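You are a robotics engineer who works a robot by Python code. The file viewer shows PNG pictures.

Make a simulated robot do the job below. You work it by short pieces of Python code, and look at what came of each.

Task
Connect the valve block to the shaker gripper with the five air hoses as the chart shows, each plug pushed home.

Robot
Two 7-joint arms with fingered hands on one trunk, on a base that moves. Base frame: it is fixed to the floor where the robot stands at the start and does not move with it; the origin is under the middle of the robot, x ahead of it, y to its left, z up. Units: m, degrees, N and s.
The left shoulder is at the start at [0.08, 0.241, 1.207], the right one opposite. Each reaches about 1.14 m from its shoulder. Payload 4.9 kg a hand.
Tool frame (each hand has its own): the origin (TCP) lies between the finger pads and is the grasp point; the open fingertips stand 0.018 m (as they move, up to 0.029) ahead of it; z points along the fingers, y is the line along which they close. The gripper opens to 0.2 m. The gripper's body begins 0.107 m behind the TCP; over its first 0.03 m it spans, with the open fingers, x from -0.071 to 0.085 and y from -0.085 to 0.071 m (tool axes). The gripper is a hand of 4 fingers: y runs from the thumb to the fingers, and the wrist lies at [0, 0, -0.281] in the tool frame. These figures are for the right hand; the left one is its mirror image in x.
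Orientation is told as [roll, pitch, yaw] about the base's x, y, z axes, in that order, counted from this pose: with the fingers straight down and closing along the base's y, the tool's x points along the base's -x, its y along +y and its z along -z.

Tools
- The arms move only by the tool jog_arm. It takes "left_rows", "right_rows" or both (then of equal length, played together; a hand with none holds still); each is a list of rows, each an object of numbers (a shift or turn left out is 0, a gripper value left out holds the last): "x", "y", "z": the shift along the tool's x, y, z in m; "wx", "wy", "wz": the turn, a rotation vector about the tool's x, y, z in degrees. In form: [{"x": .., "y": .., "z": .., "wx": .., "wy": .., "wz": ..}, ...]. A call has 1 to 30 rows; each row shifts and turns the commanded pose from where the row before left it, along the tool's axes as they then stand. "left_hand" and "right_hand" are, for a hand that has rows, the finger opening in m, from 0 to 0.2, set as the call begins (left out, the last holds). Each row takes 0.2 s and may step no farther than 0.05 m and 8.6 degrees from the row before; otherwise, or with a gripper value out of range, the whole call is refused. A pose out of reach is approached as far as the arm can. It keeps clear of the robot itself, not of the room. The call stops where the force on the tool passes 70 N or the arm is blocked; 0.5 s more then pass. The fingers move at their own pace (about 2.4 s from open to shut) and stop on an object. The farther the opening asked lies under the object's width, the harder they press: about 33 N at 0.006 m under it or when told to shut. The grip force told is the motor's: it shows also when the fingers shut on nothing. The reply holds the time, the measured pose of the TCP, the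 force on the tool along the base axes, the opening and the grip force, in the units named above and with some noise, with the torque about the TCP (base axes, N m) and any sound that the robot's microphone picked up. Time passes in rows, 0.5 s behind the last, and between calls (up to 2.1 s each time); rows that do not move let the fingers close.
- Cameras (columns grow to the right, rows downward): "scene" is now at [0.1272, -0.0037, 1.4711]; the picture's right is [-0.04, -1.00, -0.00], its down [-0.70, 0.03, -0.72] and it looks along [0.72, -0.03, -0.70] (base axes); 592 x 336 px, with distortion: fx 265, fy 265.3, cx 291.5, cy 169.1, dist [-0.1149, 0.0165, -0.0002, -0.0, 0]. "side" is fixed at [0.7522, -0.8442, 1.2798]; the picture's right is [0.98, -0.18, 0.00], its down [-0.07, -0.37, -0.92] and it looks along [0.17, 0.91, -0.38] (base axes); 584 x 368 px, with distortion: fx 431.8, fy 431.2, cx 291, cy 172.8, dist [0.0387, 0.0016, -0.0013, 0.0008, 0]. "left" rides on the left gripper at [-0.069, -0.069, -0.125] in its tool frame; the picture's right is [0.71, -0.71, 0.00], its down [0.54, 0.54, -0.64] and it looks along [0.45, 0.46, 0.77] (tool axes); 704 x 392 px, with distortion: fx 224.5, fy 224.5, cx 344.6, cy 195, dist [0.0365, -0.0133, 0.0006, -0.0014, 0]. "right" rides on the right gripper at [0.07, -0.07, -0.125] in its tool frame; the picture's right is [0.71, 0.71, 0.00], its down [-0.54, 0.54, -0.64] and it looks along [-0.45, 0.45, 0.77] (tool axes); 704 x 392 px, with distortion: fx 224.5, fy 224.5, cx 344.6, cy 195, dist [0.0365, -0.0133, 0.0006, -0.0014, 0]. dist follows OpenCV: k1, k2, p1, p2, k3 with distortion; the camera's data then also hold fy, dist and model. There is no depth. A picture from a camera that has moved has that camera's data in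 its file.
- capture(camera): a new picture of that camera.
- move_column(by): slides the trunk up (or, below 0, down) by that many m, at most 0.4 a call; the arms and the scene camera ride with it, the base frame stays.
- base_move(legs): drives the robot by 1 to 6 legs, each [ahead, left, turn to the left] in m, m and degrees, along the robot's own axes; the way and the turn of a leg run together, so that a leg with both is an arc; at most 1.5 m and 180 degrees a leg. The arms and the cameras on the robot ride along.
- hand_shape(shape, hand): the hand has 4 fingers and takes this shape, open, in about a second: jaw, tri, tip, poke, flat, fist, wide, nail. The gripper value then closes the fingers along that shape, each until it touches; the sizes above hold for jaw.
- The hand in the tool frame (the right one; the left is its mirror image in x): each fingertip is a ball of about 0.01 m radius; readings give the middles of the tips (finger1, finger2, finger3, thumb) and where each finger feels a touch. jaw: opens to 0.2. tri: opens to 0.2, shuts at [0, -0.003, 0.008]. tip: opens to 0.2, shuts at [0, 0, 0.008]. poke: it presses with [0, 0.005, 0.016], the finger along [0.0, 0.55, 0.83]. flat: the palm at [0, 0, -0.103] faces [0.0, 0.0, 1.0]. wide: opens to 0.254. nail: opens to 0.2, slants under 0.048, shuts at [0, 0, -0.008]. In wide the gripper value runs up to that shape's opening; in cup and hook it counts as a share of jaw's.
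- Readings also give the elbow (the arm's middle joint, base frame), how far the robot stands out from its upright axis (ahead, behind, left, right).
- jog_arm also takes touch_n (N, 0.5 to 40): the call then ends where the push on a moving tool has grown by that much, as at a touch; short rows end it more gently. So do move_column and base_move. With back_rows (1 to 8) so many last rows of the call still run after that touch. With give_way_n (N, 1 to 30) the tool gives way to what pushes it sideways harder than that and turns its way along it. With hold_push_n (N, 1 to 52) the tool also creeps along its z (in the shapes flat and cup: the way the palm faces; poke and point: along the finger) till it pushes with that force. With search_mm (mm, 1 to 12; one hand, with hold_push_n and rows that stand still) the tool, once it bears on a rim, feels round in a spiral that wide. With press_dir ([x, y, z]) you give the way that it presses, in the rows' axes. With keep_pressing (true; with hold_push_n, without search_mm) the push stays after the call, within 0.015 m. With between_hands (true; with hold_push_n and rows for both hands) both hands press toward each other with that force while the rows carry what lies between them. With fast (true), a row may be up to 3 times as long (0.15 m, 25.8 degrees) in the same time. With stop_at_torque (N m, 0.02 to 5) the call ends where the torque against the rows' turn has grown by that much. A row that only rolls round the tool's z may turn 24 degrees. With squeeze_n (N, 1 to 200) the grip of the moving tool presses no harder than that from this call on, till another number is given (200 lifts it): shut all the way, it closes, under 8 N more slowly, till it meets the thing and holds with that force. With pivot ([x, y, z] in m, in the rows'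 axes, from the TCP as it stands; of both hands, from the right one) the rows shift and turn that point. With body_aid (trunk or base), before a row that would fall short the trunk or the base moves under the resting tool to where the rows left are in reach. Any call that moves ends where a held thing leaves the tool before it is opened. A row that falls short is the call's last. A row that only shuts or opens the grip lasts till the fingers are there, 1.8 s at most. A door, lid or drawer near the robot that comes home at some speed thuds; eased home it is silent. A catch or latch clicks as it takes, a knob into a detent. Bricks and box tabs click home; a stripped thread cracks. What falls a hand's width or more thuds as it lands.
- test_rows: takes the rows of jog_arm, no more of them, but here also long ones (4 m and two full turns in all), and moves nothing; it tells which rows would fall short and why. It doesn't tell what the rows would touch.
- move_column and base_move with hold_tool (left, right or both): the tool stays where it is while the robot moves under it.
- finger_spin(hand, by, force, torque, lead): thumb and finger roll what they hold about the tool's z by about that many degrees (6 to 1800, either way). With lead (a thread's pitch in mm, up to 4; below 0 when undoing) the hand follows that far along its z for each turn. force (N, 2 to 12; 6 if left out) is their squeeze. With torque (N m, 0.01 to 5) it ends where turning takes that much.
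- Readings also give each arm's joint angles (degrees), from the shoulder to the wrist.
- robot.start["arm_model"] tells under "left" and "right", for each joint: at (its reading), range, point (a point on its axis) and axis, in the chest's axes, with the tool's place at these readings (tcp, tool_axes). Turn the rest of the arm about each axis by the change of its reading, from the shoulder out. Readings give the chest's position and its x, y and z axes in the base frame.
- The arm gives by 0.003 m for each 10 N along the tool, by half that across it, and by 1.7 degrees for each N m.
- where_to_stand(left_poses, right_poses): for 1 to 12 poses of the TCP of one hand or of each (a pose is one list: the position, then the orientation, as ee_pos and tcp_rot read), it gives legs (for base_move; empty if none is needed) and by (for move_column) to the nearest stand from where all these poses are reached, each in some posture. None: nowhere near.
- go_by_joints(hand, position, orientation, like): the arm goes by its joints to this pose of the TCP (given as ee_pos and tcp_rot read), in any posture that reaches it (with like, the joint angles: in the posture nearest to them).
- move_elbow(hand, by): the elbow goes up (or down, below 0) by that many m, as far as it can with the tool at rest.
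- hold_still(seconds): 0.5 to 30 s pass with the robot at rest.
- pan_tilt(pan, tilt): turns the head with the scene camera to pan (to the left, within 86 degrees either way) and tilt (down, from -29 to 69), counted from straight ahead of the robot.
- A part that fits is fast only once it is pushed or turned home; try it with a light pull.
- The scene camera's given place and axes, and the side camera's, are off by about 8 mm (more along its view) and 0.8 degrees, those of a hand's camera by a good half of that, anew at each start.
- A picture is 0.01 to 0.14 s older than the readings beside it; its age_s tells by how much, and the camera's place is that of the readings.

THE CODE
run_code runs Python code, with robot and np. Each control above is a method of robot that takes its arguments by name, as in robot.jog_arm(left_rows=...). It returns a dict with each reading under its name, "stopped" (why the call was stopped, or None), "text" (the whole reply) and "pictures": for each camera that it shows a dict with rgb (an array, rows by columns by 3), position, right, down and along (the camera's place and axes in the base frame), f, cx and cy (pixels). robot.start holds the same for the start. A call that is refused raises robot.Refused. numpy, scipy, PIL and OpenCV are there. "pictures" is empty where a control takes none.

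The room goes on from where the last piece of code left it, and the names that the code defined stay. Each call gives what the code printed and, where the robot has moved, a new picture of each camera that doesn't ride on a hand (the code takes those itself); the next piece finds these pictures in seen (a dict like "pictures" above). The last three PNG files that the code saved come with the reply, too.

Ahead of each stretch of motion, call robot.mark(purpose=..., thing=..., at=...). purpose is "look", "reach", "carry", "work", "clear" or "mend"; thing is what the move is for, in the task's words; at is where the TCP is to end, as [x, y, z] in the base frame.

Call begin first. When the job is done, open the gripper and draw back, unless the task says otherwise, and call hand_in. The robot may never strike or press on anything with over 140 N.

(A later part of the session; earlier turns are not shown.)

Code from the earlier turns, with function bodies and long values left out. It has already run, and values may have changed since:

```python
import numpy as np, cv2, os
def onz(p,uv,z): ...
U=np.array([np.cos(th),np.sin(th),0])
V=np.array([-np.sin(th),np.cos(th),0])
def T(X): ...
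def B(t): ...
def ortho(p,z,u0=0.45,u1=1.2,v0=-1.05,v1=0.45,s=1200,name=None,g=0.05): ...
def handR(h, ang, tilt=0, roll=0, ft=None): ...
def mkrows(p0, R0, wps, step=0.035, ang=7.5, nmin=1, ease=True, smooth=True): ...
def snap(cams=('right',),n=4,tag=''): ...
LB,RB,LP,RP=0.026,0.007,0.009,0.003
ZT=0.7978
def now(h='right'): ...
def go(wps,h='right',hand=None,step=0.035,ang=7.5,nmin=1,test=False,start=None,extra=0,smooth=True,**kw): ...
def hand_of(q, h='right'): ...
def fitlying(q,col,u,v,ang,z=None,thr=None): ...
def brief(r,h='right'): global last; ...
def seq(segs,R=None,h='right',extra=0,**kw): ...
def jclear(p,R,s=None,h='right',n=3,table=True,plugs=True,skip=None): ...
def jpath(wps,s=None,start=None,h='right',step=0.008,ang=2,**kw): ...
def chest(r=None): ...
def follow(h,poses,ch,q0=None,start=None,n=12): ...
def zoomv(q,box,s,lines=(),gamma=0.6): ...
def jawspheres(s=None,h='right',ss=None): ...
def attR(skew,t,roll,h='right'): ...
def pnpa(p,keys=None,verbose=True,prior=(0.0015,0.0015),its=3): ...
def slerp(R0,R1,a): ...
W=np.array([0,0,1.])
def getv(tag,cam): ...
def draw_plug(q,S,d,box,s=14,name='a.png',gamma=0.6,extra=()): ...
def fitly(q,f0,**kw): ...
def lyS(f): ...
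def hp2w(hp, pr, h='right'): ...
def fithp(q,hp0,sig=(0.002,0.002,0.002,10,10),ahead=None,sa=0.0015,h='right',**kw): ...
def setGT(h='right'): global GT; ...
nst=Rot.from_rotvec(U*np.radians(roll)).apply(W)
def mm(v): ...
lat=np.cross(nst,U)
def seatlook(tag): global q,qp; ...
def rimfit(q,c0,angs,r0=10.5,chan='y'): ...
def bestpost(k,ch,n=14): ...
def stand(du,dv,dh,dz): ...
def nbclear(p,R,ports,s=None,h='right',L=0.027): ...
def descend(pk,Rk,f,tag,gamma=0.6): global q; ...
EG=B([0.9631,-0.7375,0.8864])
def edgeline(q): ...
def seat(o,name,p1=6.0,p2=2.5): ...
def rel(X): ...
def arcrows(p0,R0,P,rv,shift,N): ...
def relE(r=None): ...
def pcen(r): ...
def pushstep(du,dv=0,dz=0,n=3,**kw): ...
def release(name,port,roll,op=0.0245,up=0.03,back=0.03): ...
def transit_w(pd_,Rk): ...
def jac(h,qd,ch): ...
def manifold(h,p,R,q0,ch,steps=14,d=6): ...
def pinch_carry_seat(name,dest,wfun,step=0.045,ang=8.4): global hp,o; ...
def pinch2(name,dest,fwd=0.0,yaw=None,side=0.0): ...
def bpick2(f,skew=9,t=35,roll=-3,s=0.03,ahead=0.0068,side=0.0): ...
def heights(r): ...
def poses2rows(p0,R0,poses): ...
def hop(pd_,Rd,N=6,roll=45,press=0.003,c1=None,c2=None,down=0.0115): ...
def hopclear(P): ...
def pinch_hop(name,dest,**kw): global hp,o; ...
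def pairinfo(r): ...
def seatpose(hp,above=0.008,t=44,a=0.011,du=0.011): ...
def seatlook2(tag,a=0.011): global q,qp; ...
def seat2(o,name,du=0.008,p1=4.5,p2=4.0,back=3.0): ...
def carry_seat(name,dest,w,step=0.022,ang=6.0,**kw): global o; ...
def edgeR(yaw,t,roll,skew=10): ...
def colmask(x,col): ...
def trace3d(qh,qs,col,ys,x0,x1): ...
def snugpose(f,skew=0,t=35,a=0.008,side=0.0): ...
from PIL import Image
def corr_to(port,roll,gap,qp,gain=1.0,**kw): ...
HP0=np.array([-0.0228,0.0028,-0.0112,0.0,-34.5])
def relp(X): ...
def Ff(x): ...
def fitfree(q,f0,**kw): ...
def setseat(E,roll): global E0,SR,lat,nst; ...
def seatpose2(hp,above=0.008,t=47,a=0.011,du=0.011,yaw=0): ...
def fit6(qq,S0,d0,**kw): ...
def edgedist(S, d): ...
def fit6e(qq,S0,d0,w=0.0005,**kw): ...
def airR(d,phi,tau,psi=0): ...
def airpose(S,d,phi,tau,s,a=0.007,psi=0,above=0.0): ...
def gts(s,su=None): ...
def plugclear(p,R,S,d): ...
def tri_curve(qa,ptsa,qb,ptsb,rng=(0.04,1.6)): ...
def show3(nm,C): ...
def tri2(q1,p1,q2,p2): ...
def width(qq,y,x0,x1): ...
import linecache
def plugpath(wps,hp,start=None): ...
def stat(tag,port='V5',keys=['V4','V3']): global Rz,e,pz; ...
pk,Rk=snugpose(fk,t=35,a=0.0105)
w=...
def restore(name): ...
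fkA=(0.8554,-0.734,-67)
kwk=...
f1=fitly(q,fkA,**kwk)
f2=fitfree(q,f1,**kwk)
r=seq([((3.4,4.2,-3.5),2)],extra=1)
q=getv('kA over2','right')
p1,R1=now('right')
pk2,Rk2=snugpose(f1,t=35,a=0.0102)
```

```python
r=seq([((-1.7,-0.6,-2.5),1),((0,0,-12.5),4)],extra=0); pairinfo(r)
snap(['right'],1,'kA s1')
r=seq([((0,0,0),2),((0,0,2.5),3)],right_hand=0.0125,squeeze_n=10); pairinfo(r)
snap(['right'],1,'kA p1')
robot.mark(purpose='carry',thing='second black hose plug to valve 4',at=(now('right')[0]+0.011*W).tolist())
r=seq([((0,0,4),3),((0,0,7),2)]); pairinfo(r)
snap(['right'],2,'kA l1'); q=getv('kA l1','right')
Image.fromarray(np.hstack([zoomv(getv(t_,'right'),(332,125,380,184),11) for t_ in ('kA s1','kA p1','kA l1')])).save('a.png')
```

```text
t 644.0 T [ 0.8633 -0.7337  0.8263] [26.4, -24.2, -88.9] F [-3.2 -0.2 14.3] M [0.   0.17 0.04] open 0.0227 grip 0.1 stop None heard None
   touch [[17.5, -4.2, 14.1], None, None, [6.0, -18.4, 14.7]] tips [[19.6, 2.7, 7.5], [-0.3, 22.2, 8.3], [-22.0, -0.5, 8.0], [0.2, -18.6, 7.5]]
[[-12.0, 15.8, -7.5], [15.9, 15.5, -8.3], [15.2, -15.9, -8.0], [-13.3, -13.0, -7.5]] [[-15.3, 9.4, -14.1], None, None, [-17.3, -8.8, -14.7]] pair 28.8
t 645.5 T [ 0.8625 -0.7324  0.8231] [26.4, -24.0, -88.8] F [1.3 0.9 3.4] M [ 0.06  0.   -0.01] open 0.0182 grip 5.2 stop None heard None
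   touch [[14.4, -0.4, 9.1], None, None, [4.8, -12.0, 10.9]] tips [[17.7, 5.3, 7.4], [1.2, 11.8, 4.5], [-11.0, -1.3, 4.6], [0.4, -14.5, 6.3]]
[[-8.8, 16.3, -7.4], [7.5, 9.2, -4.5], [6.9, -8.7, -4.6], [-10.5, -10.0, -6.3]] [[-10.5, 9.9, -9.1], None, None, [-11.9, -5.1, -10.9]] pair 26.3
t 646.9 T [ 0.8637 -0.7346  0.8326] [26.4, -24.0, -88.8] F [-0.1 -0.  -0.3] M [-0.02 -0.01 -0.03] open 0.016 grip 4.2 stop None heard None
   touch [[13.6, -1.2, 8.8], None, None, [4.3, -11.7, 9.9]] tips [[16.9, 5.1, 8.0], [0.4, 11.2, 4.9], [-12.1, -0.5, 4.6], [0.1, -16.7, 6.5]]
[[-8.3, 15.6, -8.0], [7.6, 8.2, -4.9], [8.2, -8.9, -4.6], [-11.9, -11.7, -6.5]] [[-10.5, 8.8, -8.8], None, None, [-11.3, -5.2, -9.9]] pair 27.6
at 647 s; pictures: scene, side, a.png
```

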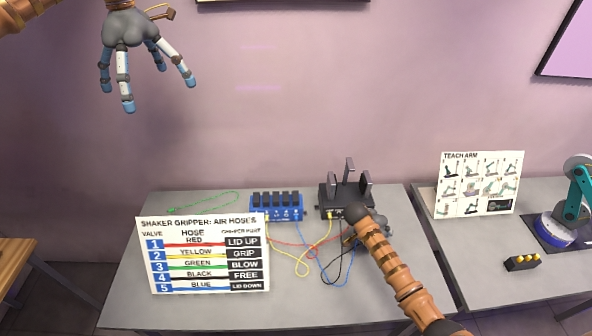

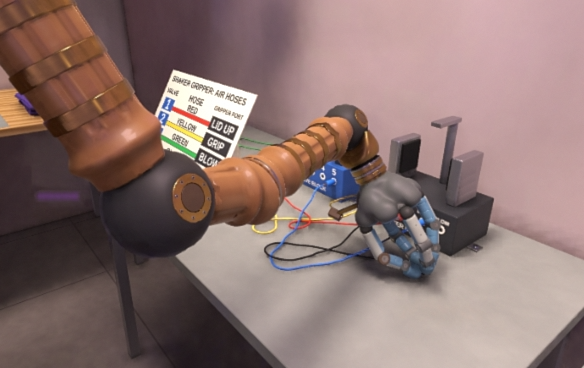

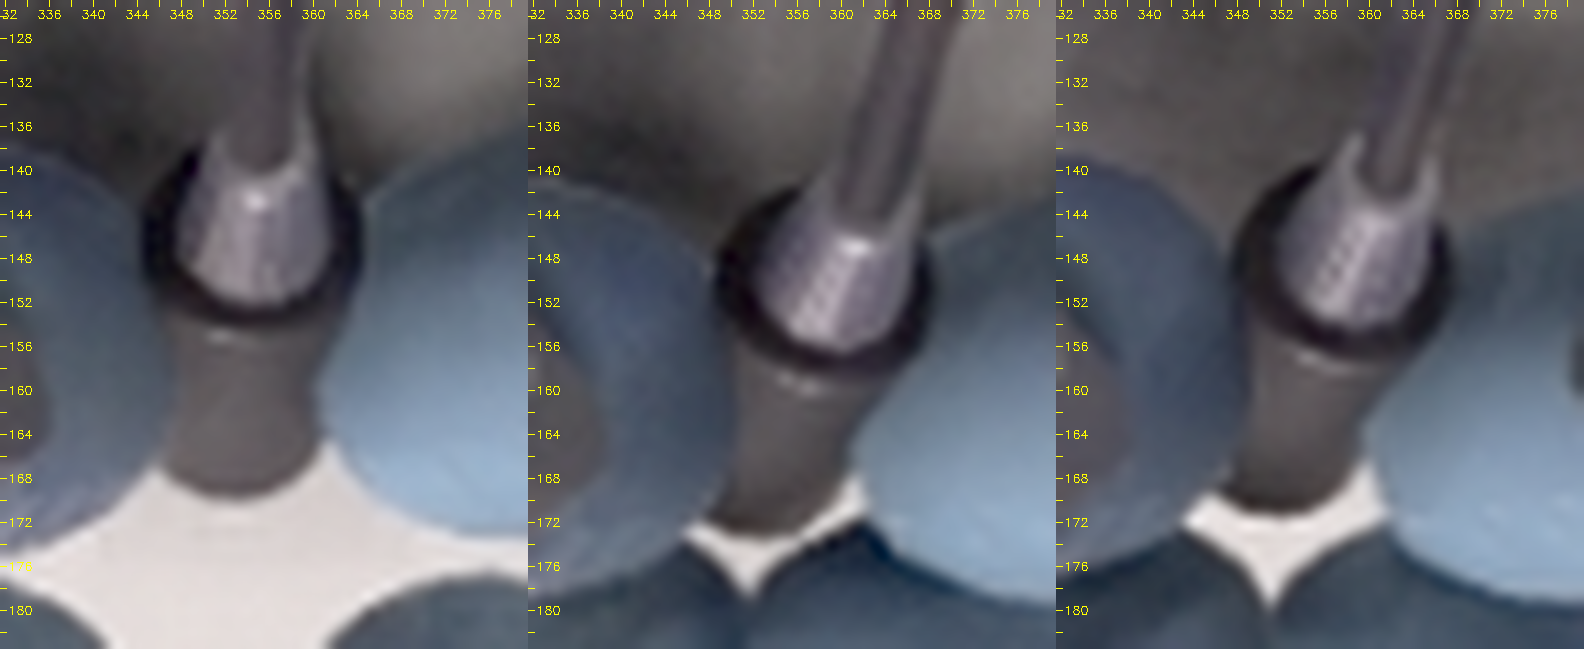

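```python
setGT()
hp=fithp(q,HP0,sig=(0.002,0.002,0.002,15,10),ahead=0.0105,sa=0.001,rear=[(347.2,148.5),(349,142.5),(353.5,139),(367.8,149.5),(366.5,143.5),(357.5,157.7),(351,155),(363.5,156)],front=[(345.7,169.2),(348.5,170.8),(352,171.4),(356,170.5),(358.7,168)],tailroot=[(351.4,148),(353.5,152.7),(358,154.6),(362.6,153),(365,148.5)],tailend=(362,139.3))
draw_plug(q,*hp2w(hp,hand_of(q)),(332,125,380,184),s=13)
setseat(EG,35)
ps,Rs_=seatpose2(hp,above=0.008,t=47,du=0.011,yaw=-1); ps=ps+0.001*lat; print(T(ps))
w=[(B([0.882,-0.762,0.862]),attR(-56,40,0)),(B([0.922,-0.782,0.908]),attR(-36,45,6)),(B([0.958,-0.772,0.931]),attR(-8,47,24)),(ps,Rs_)]
c=jpath(w,None); c2=plugpath(w,hp); print(c,c2); go(w,test=True)
for o_ in follow('right',w,chest(last)): print(o_)
for dep in (0.008,0.018): print(jclear(ps-dep*nst,Rs_,None,n=4))
```

```text
hp [-24.1   3.7  -7.6 -10.1 -34.4] sd [0.5 0.1 0.8 0.7 0.5] | pinch ahead of shoulder 11.4, axis below tip line 8.3 | world yaw -74.9 pitch 0.4 rms 0.30
[ 0.9732 -0.7553  0.9174]
[(12.8, 'base', 'LR2', 1.0), (14.9, 'table', 'LR2', 0.02), (26.4, 'jawR', 'LL2', 1.0), (34.1, 'plugG4', 'LL0', 0.05), (44.2, 'padR', 'LL2', 1.0)] [(0.006108157218523271, 'base', 1.0), (0.009158799220074995, 'base', 0.98)]
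13 every row is in reach
right fingertips at the last pose, as now bent (base frame): [[1.205, -0.187, 0.917], [1.219, -0.194, 0.925], [1.228, -0.205, 0.915], [1.215, -0.205, 0.899]]
(np.float64(0.1), 26, [57, 23, -74, 88, -16, -83, 30], [(193, 'jawL', 'fore'), (196, 'lid', 'fore')], array([ 0.38, -0.73,  1.08]))
(np.float64(0.2), 33, [69, 25, -79, 95, -5, -69, 10], [(224, 'jawR', 'fore'), (229, 'lid', 'fore')], array([ 0.35, -0.76,  1.09]))
(np.float64(0.0), 28, [79, 36, -84, 89, 44, -45, -23], [(251, 'jawR', 'fore'), (265, 'padR', 'fore')], array([ 0.34, -0.85,  1.13]))
(np.float64(0.0), 28, [74, 38, -81, 73, 88, -39, -65], [(213, 'table', 'fore'), (249, 'jawR', 'fore')], array([ 0.37, -0.85,  1.14]))
[(6.0, 'base', 'LR2'), (23.5, 'jawR', 'LL2'), (40.5, 'padR', 'LL2'), (69.4, 'table', 'LR0')]
[(-0.5, 'base', 'LR2'), (20.6, 'jawR', 'LL2'), (36.8, 'padR', 'LL2'), (60.8, 'plugG4', 'LL1')]
at 647 s; pictures: scene, side, a.png
```

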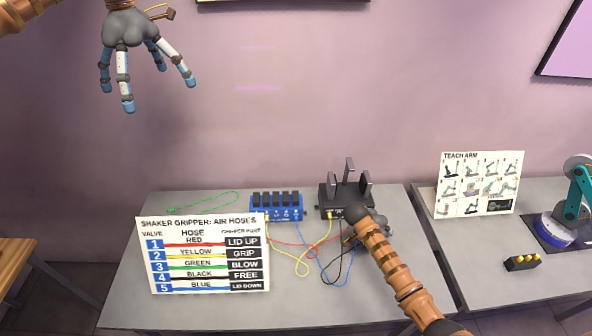

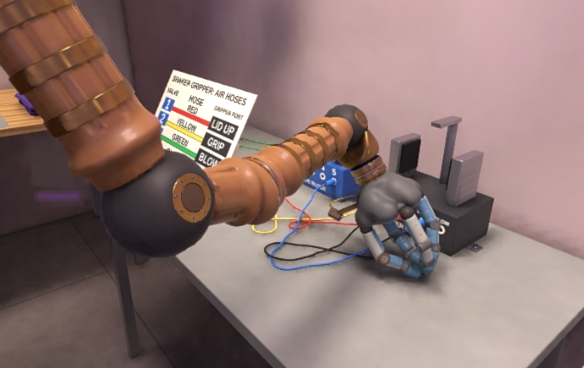

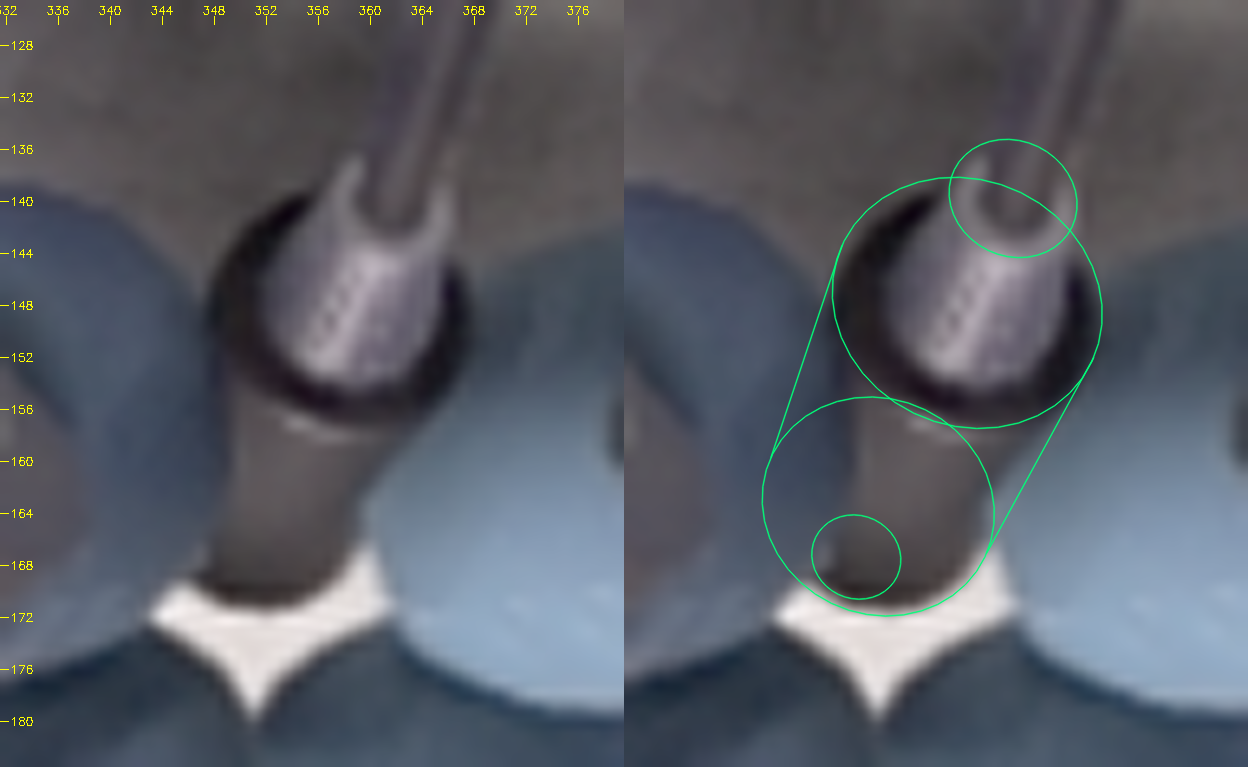

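```python
setseat(EG,32)
ps,Rs_=seatpose2(hp,above=0.008,t=47,du=0.011,yaw=-2); ps=ps+0.001*lat
w=[(B([0.882,-0.760,0.862]),attR(-52,40,0)),(B([0.922,-0.780,0.908]),attR(-31,45,5)),(B([0.958,-0.772,0.931]),attR(-6,47,21)),(ps,Rs_)]
c=jpath(w,None); c2=plugpath(w,hp); print(c,c2)
robot.mark(purpose='carry',thing='second black hose plug to valve 4, by way of the gripper base edge',at=ps.tolist())
r=go(w,step=0.011,ang=4); pairinfo(r)
snap(['right'],3,'kA seat pre'); q=getv('kA seat pre','right'); qp=pnpa(q)[0]
S,d=hp2w(hp,hand_of(qp,'right')); draw_plug(qp,S,d,(325,115,385,190),s=10,extra=edgeline(qp))
Image.fromarray(cv2.resize(q['rgb'],None,fx=2,fy=2,interpolation=cv2.INTER_CUBIC)).save('b.png')
```

```text
[(12.9, 'base', 'LR2', 1.0), (13.3, 'table', 'LR2', 0.02), (25.2, 'jawR', 'LL2', 1.0), (35.7, 'plugG4', 'LL1', 0.02), (42.8, 'padR', 'LL2', 1.0)] [(0.006139125623032523, 'base', 1.0), (0.009595964165687768, 'base', 0.98)]
t 651.0 stop stopped in row 19 (right hand): the held thing left the tool; the commanded pose is now the measured one | T [ 0.9538 -0.7746  0.9304] rpy [45.8, -14.0, -40.8] F [-0.  -0.2 -1. ] M [-0.   -0.02 -0.02] open 0.0141 grip 9.4 q [80.1, 34.1, -85.9, 93.0, 33.4, -47.2, -18.2] elb [ 0.33 -0.84  1.12] {"right joints allow a turn about the tool's z of": [220.0, -280.0], 'heard': 'thud', 'stopped in row 19 (right hand)': 'the held thing left the tool; the commanded pose is now the measured one'}
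 settled [ 0.9519 -0.7756  0.9301] err [-21.2 -21.8  11.7] [-12.95   6.56 -15.37]
[[-7.4, 7.6, -5.2], [7.6, 8.2, -4.9], [6.8, -7.6, -5.6], [-9.1, -9.2, -6.2]] [] pair 16.9
arcs {'G5': 48} shift [ 0.7  1.5 -2.7] [0. 0. 0.] rms mm 0.04 radii 9.22 5.08
at 651 s; pictures: scene, side, a.png, b.png
```

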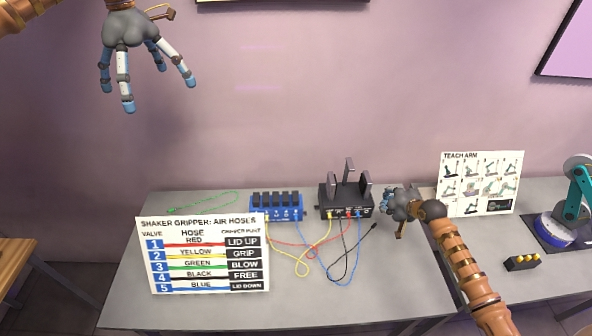

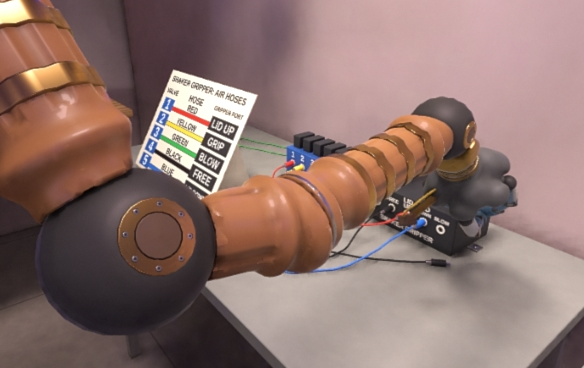

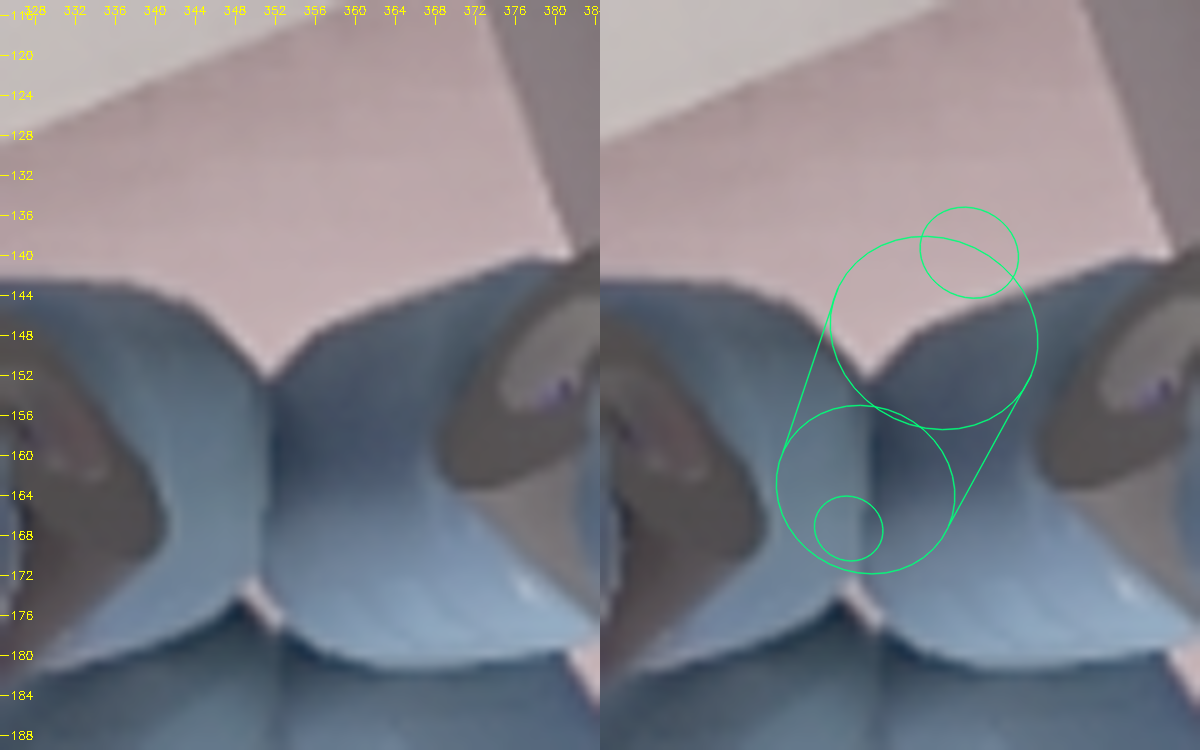

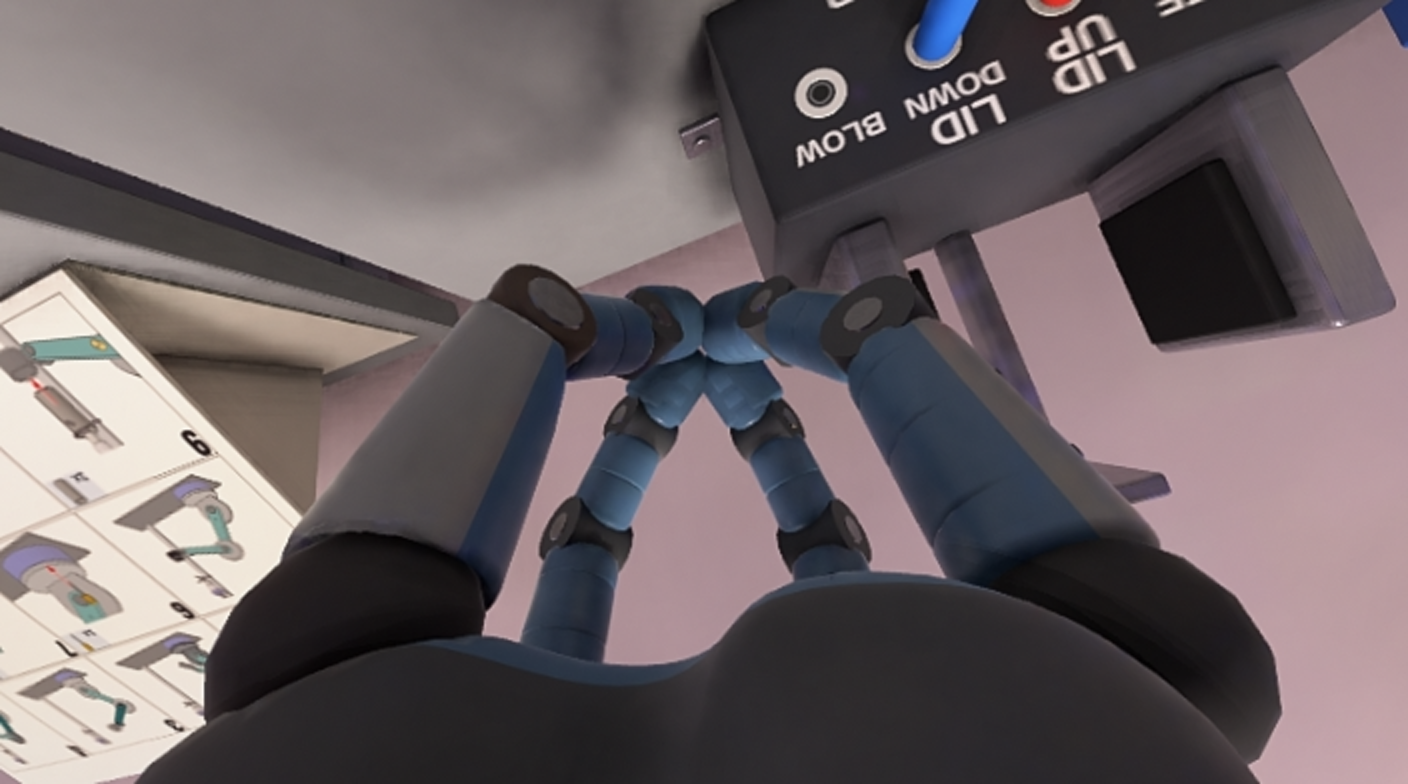

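```python
snap(['side','scene'],4,'kA fell1'); qd=getv('kA fell1','side'); qs=getv('kA fell1','scene')
ortho(qs,ZT+0.006,0.60,1.02,-0.85,-0.30,2200,'b.png',g=0.04)
Image.fromarray(zoomv(qd,(330,205,470,290),9)).save('a.png')
print(T(onz(qd,(438,263),ZT+RB)))
fA=fitlying(qd,'k',*T(onz(qd,(438,263),ZT+RB))[:2],-50); print(fA,fitlying(qs,'k',*fA))
```

```text
[ 0.9157 -0.7415  0.8048]
(np.float64(0.9156376409856536), np.float64(-0.7420130848332851), np.float64(-45.50109474619572)) (np.float64(0.916838986879198), np.float64(-0.7373241461375141), np.float64(-49.664988646620756))
at 651 s; pictures: b.png, a.png
```

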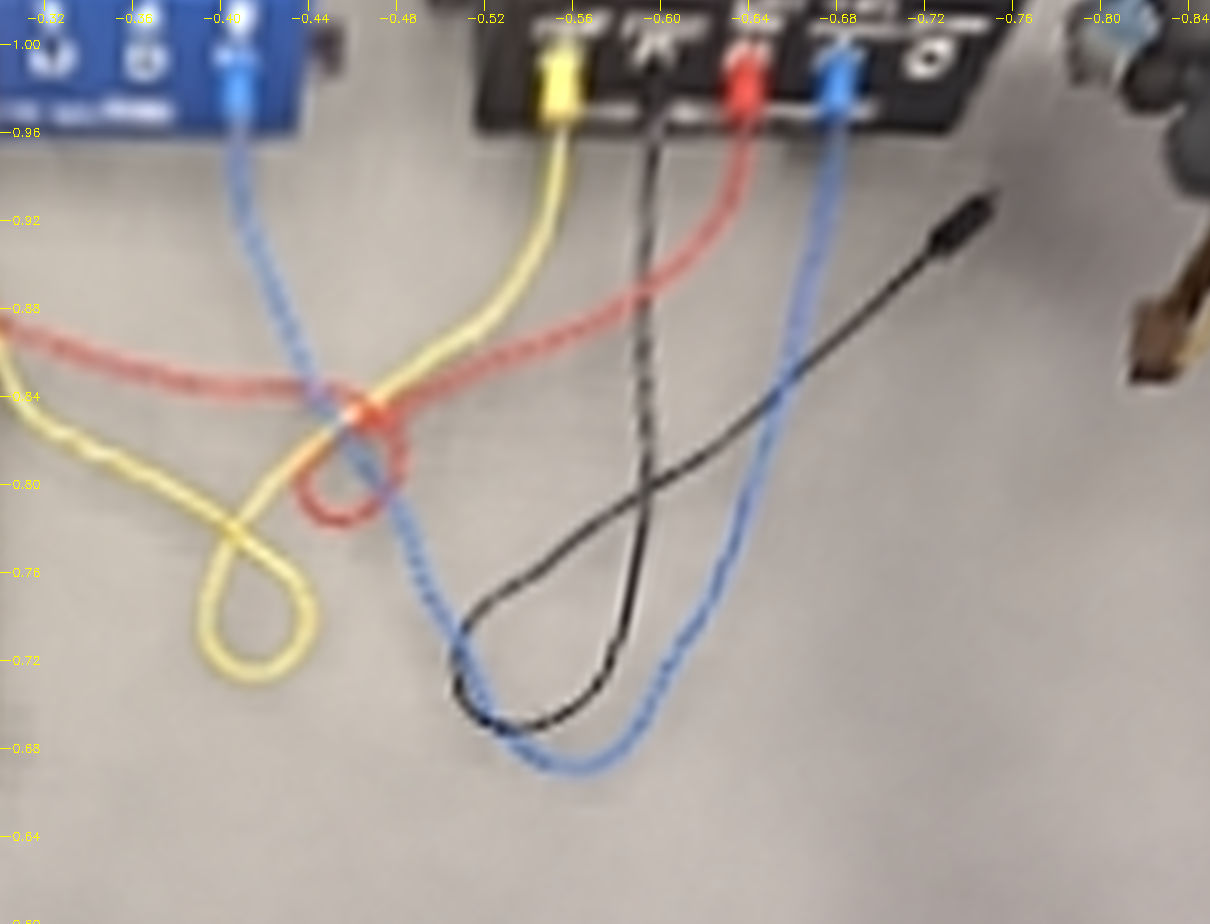

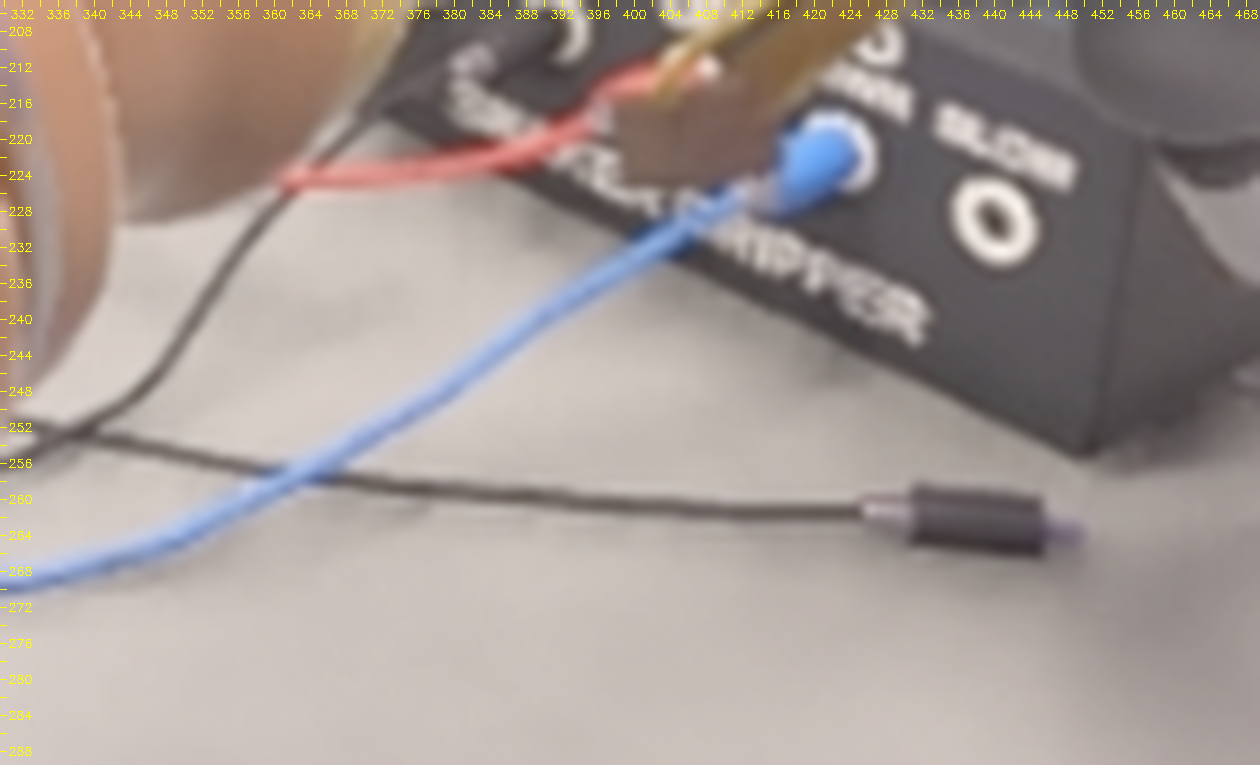

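```python
fA=(0.9185,-0.7375,-47)   # side-camera fit with the offset the hand camera showed last time
GT=gts(14.7)
for sk in (0,10,-10):
    pk,Rk=snugpose(fA,skew=sk,t=35,a=0.0102); print(sk,T(pk),jclear(pk,Rk,None,n=4))
pk,Rk=snugpose(fA,t=35,a=0.0102)
S_,N_=jawspheres(None,'right'); P_=T(S_[:,:3]@Rk.T+pk)
for n_,p_ in zip(N_,P_):
    if n_ in('LL1','LL0'): print(n_,np.round(p_,3),end=' ')
p1,R1=now('right')
w=[(B([0.930,-0.768,0.905]),attR(-28,41,8)),(pk+0.040*W-0.006*V,handR('right',-45,35)),(pk+0.0135*W,Rk)]
print(); print(jpath(w,None)); go(w,test=True)
print(robot.test_rows(right_rows=mkrows(p1,R1,[(B([0.875,-0.895,0.835]),handR('right',-75,35))],0.05,8))['text'])
qd2=getv('V5 done','side'); qs2=getv('kA over1','scene') if False else None
ortho(qs,ZT+0.006,0.55,1.17,-1.15,-0.50,1400,'b.png',g=0.05)
```

```text
0 [ 0.9218 -0.741   0.8253] [(-9.3, 'base', 'UL0'), (-0.2, 'table', 'LL2'), (6.4, 'plugG4', 'LL0'), (25.2, 'plugG3', 'LL0')]
10 [ 0.9226 -0.74    0.8253] [(-5.8, 'base', 'UL0'), (-0.2, 'table', 'LL2'), (16.3, 'plugG4', 'LL1'), (30.2, 'jawR', 'UL0')]
-10 [ 0.9207 -0.7418  0.8253] [(-11.4, 'base', 'UL0'), (-4.3, 'plugG4', 'LL0'), (-0.2, 'table', 'LL2'), (17.8, 'plugG3', 'LL0')]
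LL0 [ 0.885 -0.644  0.895] LL0 [ 0.887 -0.646  0.89 ] LL0 [ 0.889 -0.648  0.886] LL0 [ 0.891 -0.649  0.881] LL0 [ 0.893 -0.651  0.876] LL0 [ 0.895 -0.653  0.872] LL0 [ 0.898 -0.654  0.867] LL0 [ 0.9   -0.656  0.863] LL0 [ 0.902 -0.658  0.858] LL0 [ 0.904 -0.659  0.853] LL0 [ 0.906 -0.661  0.849] LL0 [ 0.908 -0.663  0.844] LL0 [ 0.911 -0.664  0.839] LL0 [ 0.913 -0.666  0.835] LL1 [ 0.913 -0.666  0.835] LL1 [ 0.914 -0.669  0.833] LL1 [ 0.914 -0.672  0.832] LL1 [ 0.915 -0.675  0.83 ] LL1 [ 0.916 -0.678  0.829] LL1 [ 0.917 -0.681  0.828] LL1 [ 0.918 -0.684  0.826] LL1 [ 0.919 -0.687  0.825] LL1 [ 0.919 -0.69   0.823] LL1 [ 0.92  -0.693  0.822] LL1 [ 0.921 -0.696  0.82 ] LL1 [ 0.922 -0.699  0.819] LL1 [ 0.923 -0.702  0.817] LL1 [ 0.924 -0.705  0.816] 
[(-6.7, 'base', 'UL1', 1.0), (1.5, 'plugG4', 'LL1', 1.0), (13.3, 'table', 'LL2', 1.0), (26.2, 'plugG3', 'LL0', 1.0), (27.3, 'jawR', 'UL0', 1.0)]
7 every row is in reach
right fingertips at the last pose, as now bent (base frame): [[1.163, -0.204, 0.83], [1.176, -0.208, 0.839], [1.17, -0.222, 0.839], [1.157, -0.22, 0.829]]
every row is in reach
right fingertips at the last pose, as now bent (base frame): [[1.199, -0.362, 0.826], [1.208, -0.372, 0.836], [1.197, -0.381, 0.835], [1.187, -0.373, 0.825]]
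at 651 s; pictures: scene, side, b.png
```

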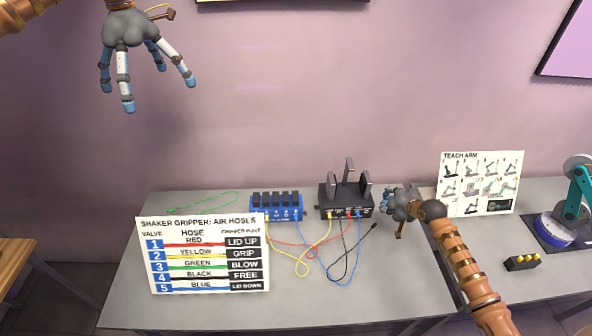

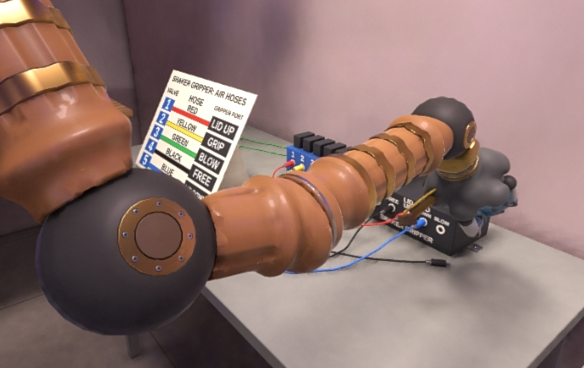

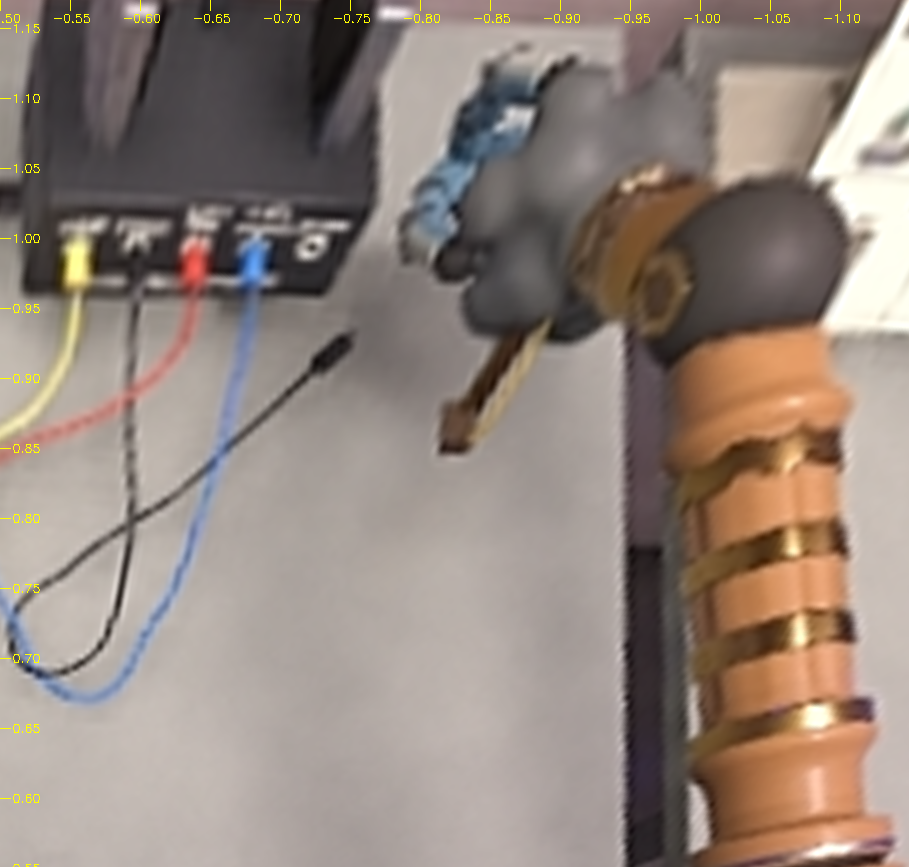

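```python
ks=sorted([k for k in linecache.cache if str(k).startswith('code') and k[4:].isdigit()],key=lambda k:int(k[4:]))
n=0
for k in ks[::-1]:
    s=''.join(linecache.cache[k][2])
    if 'hold_push_n' in s and 'linecache' not in s:
        print('##',k); print(s[:1100]); n+=1
        if n>=4: break
GT=gts(12)
for sk in (0,15,30):
    for t in (35,45):
        pb,Rb=bpick2(fA,skew=sk,t=t,roll=0,s=0.016,ahead=0.010); print(sk,t,np.round(T(pb),4),jclear(pb+0.007*W,Rb,None,n=3))
```

```text
## code410
p1,R1=now('right')
fE=(0.897,-0.409,56.0)
pe,Re=bpick2(fE,skew=-3,t=37,roll=0,s=0.016,ahead=0.006); pe=pe+OFFS*[1,1,0]; pe[2]=p1[2]-0.001
r=go([(p1+B([-0.001,0.001,0]),R1),(p1+0.45*(pe-p1)+B([0.001,0.002,0]),slerp(R1,Re,0.38)),(pe,Re)],step=0.007,ang=4,hold_push_n=2.5,press_dir=(R1.T@(-W)).tolist())
pairinfo(r)
snap(('right',),3,'bA sad4'); q=getv('bA sad4','right')
Image.fromarray(zoomv(q,(300,100,410,190),9)).save('b.png')
Image.fromarray(cv2.resize(q['rgb'],None,fx=2,fy=2,interpolation=cv2.INTER_CUBIC)).save('c.png')

## code397
p1,R1=now('right'); P=B([fA[0],fA[1],0.805])+0.125*dirv(fA[2]-90)
rows,pe,Re=arcrows(p1,R1,P,(0,0,-31),(0,0,0),9); print(T(pe))
robot.mark(purpose='carry',thing='second blue hose plug, slid clear of the black hose',at=pe.tolist())
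r=robot.jog_arm(right_rows=rows,hold_push_n=2.5,press_dir=(R1.T@(-W)).tolist()); brief(r); pairinfo(r)
snap(('right','scene','side'),3,'bA sad2'); q=getv('bA sad2','right')
Image.fromarray(zoomv(q,(300,100,410,190),9)).save('b.png')
Image.fromarray(cv2.resize(q['rgb'],None,fx=2,fy=2,interpolation=cv2.INTER_CUBIC)).save('c.png')

## code337

f=fitlying(q,'r',*f); print(f)
pk,Rk=bpick2(f,skew=1,roll=0,s=0.016,ahead=0.010); pk=pk+0.007*W
p1,R1=now('right'); dl=np.array(mm(pk-p1),float)
r=seq([((dl[0],dl[1],-7),2),((0,0,-14),5)],touch_n=2.5)
print(np.round(tipsH(),1).tolist(),tch())
p1,R1=now('right')
r=seq([((0.5,3,0),1),((3,27,0),5,(0,0,8)),((0,2,0),1)],hold_push_n=2.5,press_dir=(R1.T@(-W)).tolist())
print(np.round(tipsH(),1).tolist(),tch())
snap(('right',),3,'rA sad4'); q=getv('rA sad4','right')
Image.fromarray(zoomv(q,(270,60,450,220),6)).save('b.png')

## code326

p1,R1=now('right')
robot.mark(purpose='mend',thing='red hose plug, slid clear of the yellow hose',at=(p1-0.035*U-0.016*V).tolist())
r=seq([((-4,-3,0),1),((-29,-12,0),5),((-2,-1,0),1)],hold_push_n=2.5,press_dir=(R1.T@(-W)).tolist())
print(np.round(tipsH(),1).tolist(),tch())
snap(('right',),3,'rA sad2'); q=getv('rA sad2','right')
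Image.fromarray(zoomv(q,(270,60,450,220),6)).save('b.png')

0 35 [ 0.9193 -0.7384  0.8239] [(-5.5, 'base', 'UL1'), (5.7, 'plugG4', 'LL1'), (7.0, 'table', 'LL2')]
0 45 [ 0.9178 -0.7368  0.8247] [(3.0, 'base', 'UL1'), (7.0, 'table', 'LL2'), (12.1, 'plugG4', 'LL1')]
15 35 [ 0.92   -0.7375  0.8239] [(0.3, 'base', 'UL0'), (7.0, 'table', 'LL2'), (20.7, 'plugG4', 'LL1')]
15 45 [ 0.9181 -0.7364  0.8247] [(7.0, 'table', 'LL2'), (10.9, 'base', 'UL1'), (25.2, 'plugG4', 'LL1')]
30 35 [ 0.9205 -0.7365  0.8239] [(7.0, 'table', 'LL2'), (8.8, 'base', 'UL1'), (28.3, 'plugG4', 'UL1')]
30 45 [ 0.9183 -0.7359  0.8247] [(7.0, 'table', 'LL2'), (15.5, 'base', 'UL1'), (27.3, 'plugG4', 'UL1')]
at 651 s; pictures: none, as the robot has not moved
```

```python
pb,Rb=bpick2(fA,skew=14,t=43,roll=0,s=0.016,ahead=0.010); pb=pb+0.007*W
w=[(B([0.928,-0.762,0.900]),attR(-24,44,7)),(pb+0.035*W-0.004*V-0.002*U,Rb),(pb+0.012*W,Rb)]
print(jpath(w,None))
robot.mark(purpose='mend',thing='second black hose plug, to slide it clear of the gripper and draw slack',at=pb.tolist())
r=go(w,hand=0.016,step=0.022,ang=7,squeeze_n=14)
snap(['right'],4,'kA sad0'); q=getv('kA sad0','right')
draw_plug(q,*lyS(fA),(320,95,390,175),s=9)
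Image.fromarray(cv2.resize(q['rgb'],None,fx=2,fy=2,interpolation=cv2.INTER_CUBIC)).save('c.png')
pairinfo(r)
```

```text
[(8.9, 'base', 'UL1', 1.0), (18.7, 'plugG4', 'LL1', 0.94), (19.0, 'table', 'LL2', 1.0), (39.7, 'plugG3', 'LL0', 1.0), (43.9, 'jawR', 'UL0', 1.0)]
t 652.9 stop None | T [ 0.9186 -0.7369  0.8422] rpy [33.4, -28.8, -58.5] F [-0.6 -0.1 -0.1] M [-0.01  0.    0.01] open 0.017 grip 0.1 q [66.0, 21.8, -82.6, 88.4, -13.7, -64.8, 12.6] elb [ 0.35 -0.74  1.08] {"right joints allow a turn about the tool's z of": [170.0, -260.0]}
 settled [ 0.918  -0.7375  0.8426] err [-0.5 -0.9 -1. ] [-0.11 -0.08 -0.04]
[[-12.3, 13.3, -7.8], [13.4, 13.0, -7.0], [12.2, -12.2, -8.5], [-13.2, -12.8, -8.0]] [] pair 26.1
at 653 s; pictures: scene, side, a.png, c.png
```

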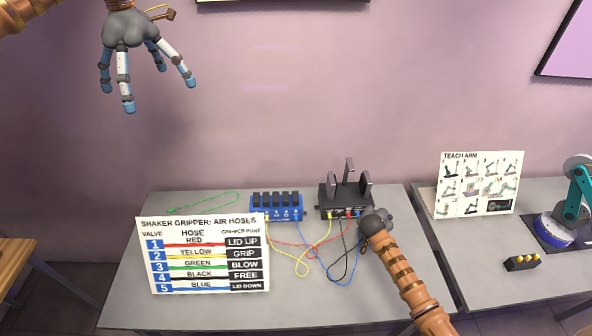

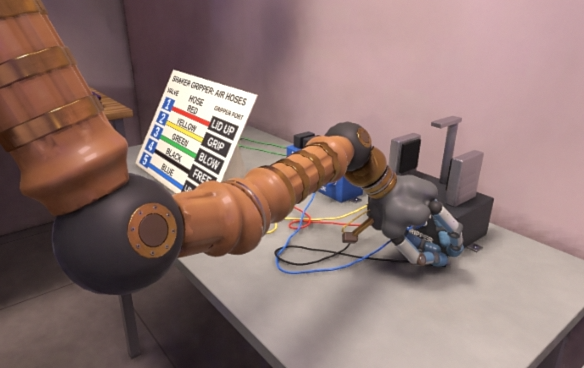

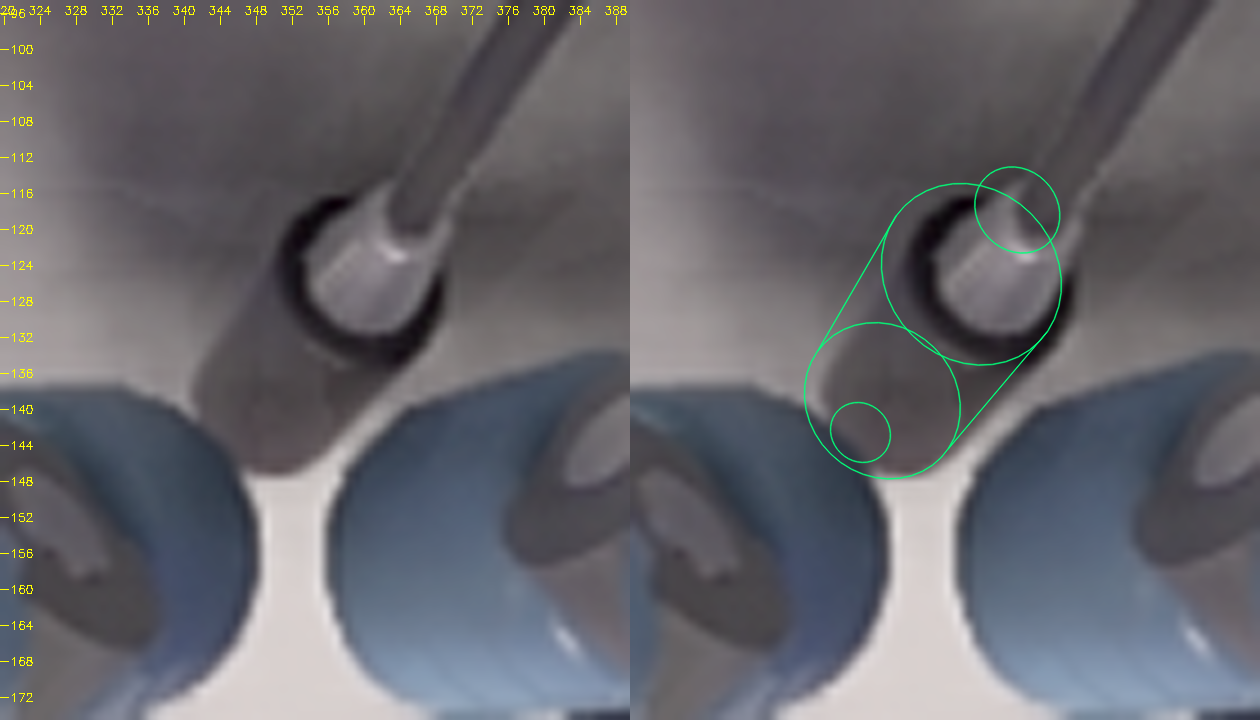

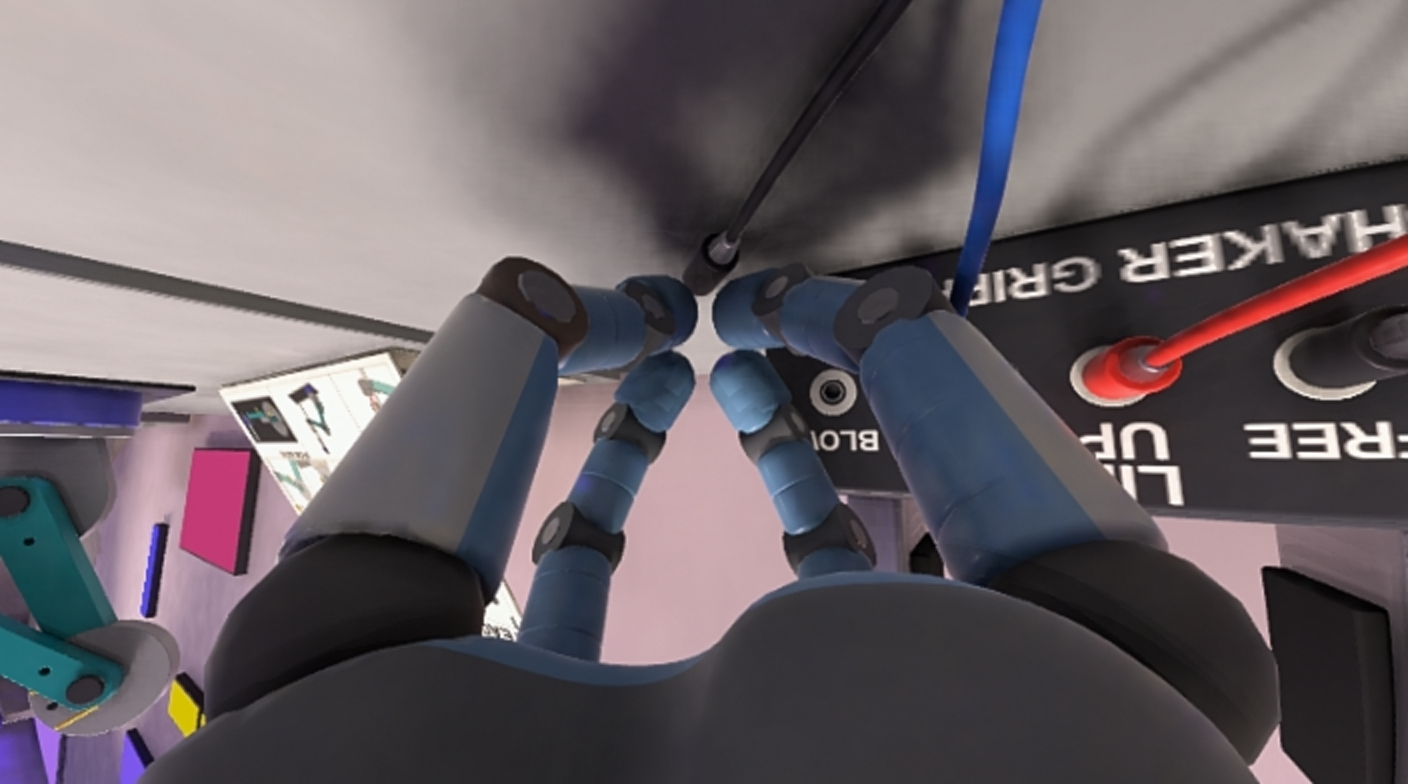

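```python
r=seq([((1.5,0.3,-6),2),((0,0,-13),5)],touch_n=2.5); pairinfo(r)
snap(['right'],2,'kA sad1')
p1,R1=now('right'); print(T(p1))
if r['stopped'] and 0.826<T(p1)[2]<0.836:
    fE=(0.900,-0.897,-68)
    pe,Re=bpick2(fE,skew=3,t=41,roll=0,s=0.016,ahead=0.0115); pe[2]=p1[2]
    robot.mark(purpose='mend',thing='second black hose plug, slid out to draw slack',at=pe.tolist())
    r=go([(p1+0.2*(pe-p1)+0.002*U,slerp(R1,Re,0.2)),(pe,Re)],step=0.012,ang=4,hold_push_n=2.5,press_dir=(R1.T@(-W)).tolist()); pairinfo(r)
snap(['right','scene','side'],3,'kA sad2')
Image.fromarray(np.hstack([zoomv(getv(t_,'right'),(320,100,390,185),9) for t_ in ('kA sad1','kA sad2')])).save('a.png')
ortho(getv('kA sad2','scene'),ZT+0.006,0.60,1.02,-0.98,-0.40,2000,'b.png',g=0.04)
```

```text
t 654.9 T [ 0.9222 -0.7367  0.8309] [33.2, -28.9, -58.4] F [-0.7 -0.4  1.7] M [0.04 0.01 0.  ] open 0.0164 grip 0.1 stop stopped in row 7 (right hand): the force on the tool changed by as much as was asked; the commanded pose now lies on the row's line, as far along as the tool got heard None
   touch [[16.8, -7.7, 11.0], None, None, [5.8, -14.9, 13.0]] tips [[18.1, 0.7, 7.8], [-0.3, 18.7, 7.0], [-17.2, 0.0, 8.5], [0.3, -18.4, 8.0]]
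[[-12.3, 13.3, -7.8], [13.4, 13.0, -7.0], [12.2, -12.2, -8.5], [-13.2, -12.8, -8.0]] [[-17.3, 6.4, -11.0], None, None, [-14.6, -6.4, -13.0]] pair 26.1
[ 0.921  -0.7369  0.8315]
t 658.4 stop None | T [ 0.9008 -0.8977  0.8302] rpy [31.2, -27.5, -89.5] F [1.3 0.1 2.3] M [ 0.07 -0.02  0.  ] open 0.0171 grip 0.1 q [54.0, 27.9, -64.2, 73.5, -14.8, -75.3, 32.7] elb [ 0.41 -0.76  1.11] {'right_touch': [[0.0159, -0.0062, 0.012], None, None, [0.0069, -0.0151, 0.0123]], "right joints allow a turn about the tool's z of": [150.0, -260.0]}
 settled [ 0.8999 -0.8975  0.831 ] err [-0.7  0.7 -0.5] [ 0.09  0.19 -0.16]
[[-12.0, 12.7, -9.4], [13.4, 13.0, -7.0], [12.2, -12.2, -8.5], [-13.2, -12.8, -8.0]] [[-15.6, 6.9, -12.0], None, None, [-15.6, -5.8, -12.3]] pair 25.6
at 658 s; pictures: scene, side, a.png, b.png
```

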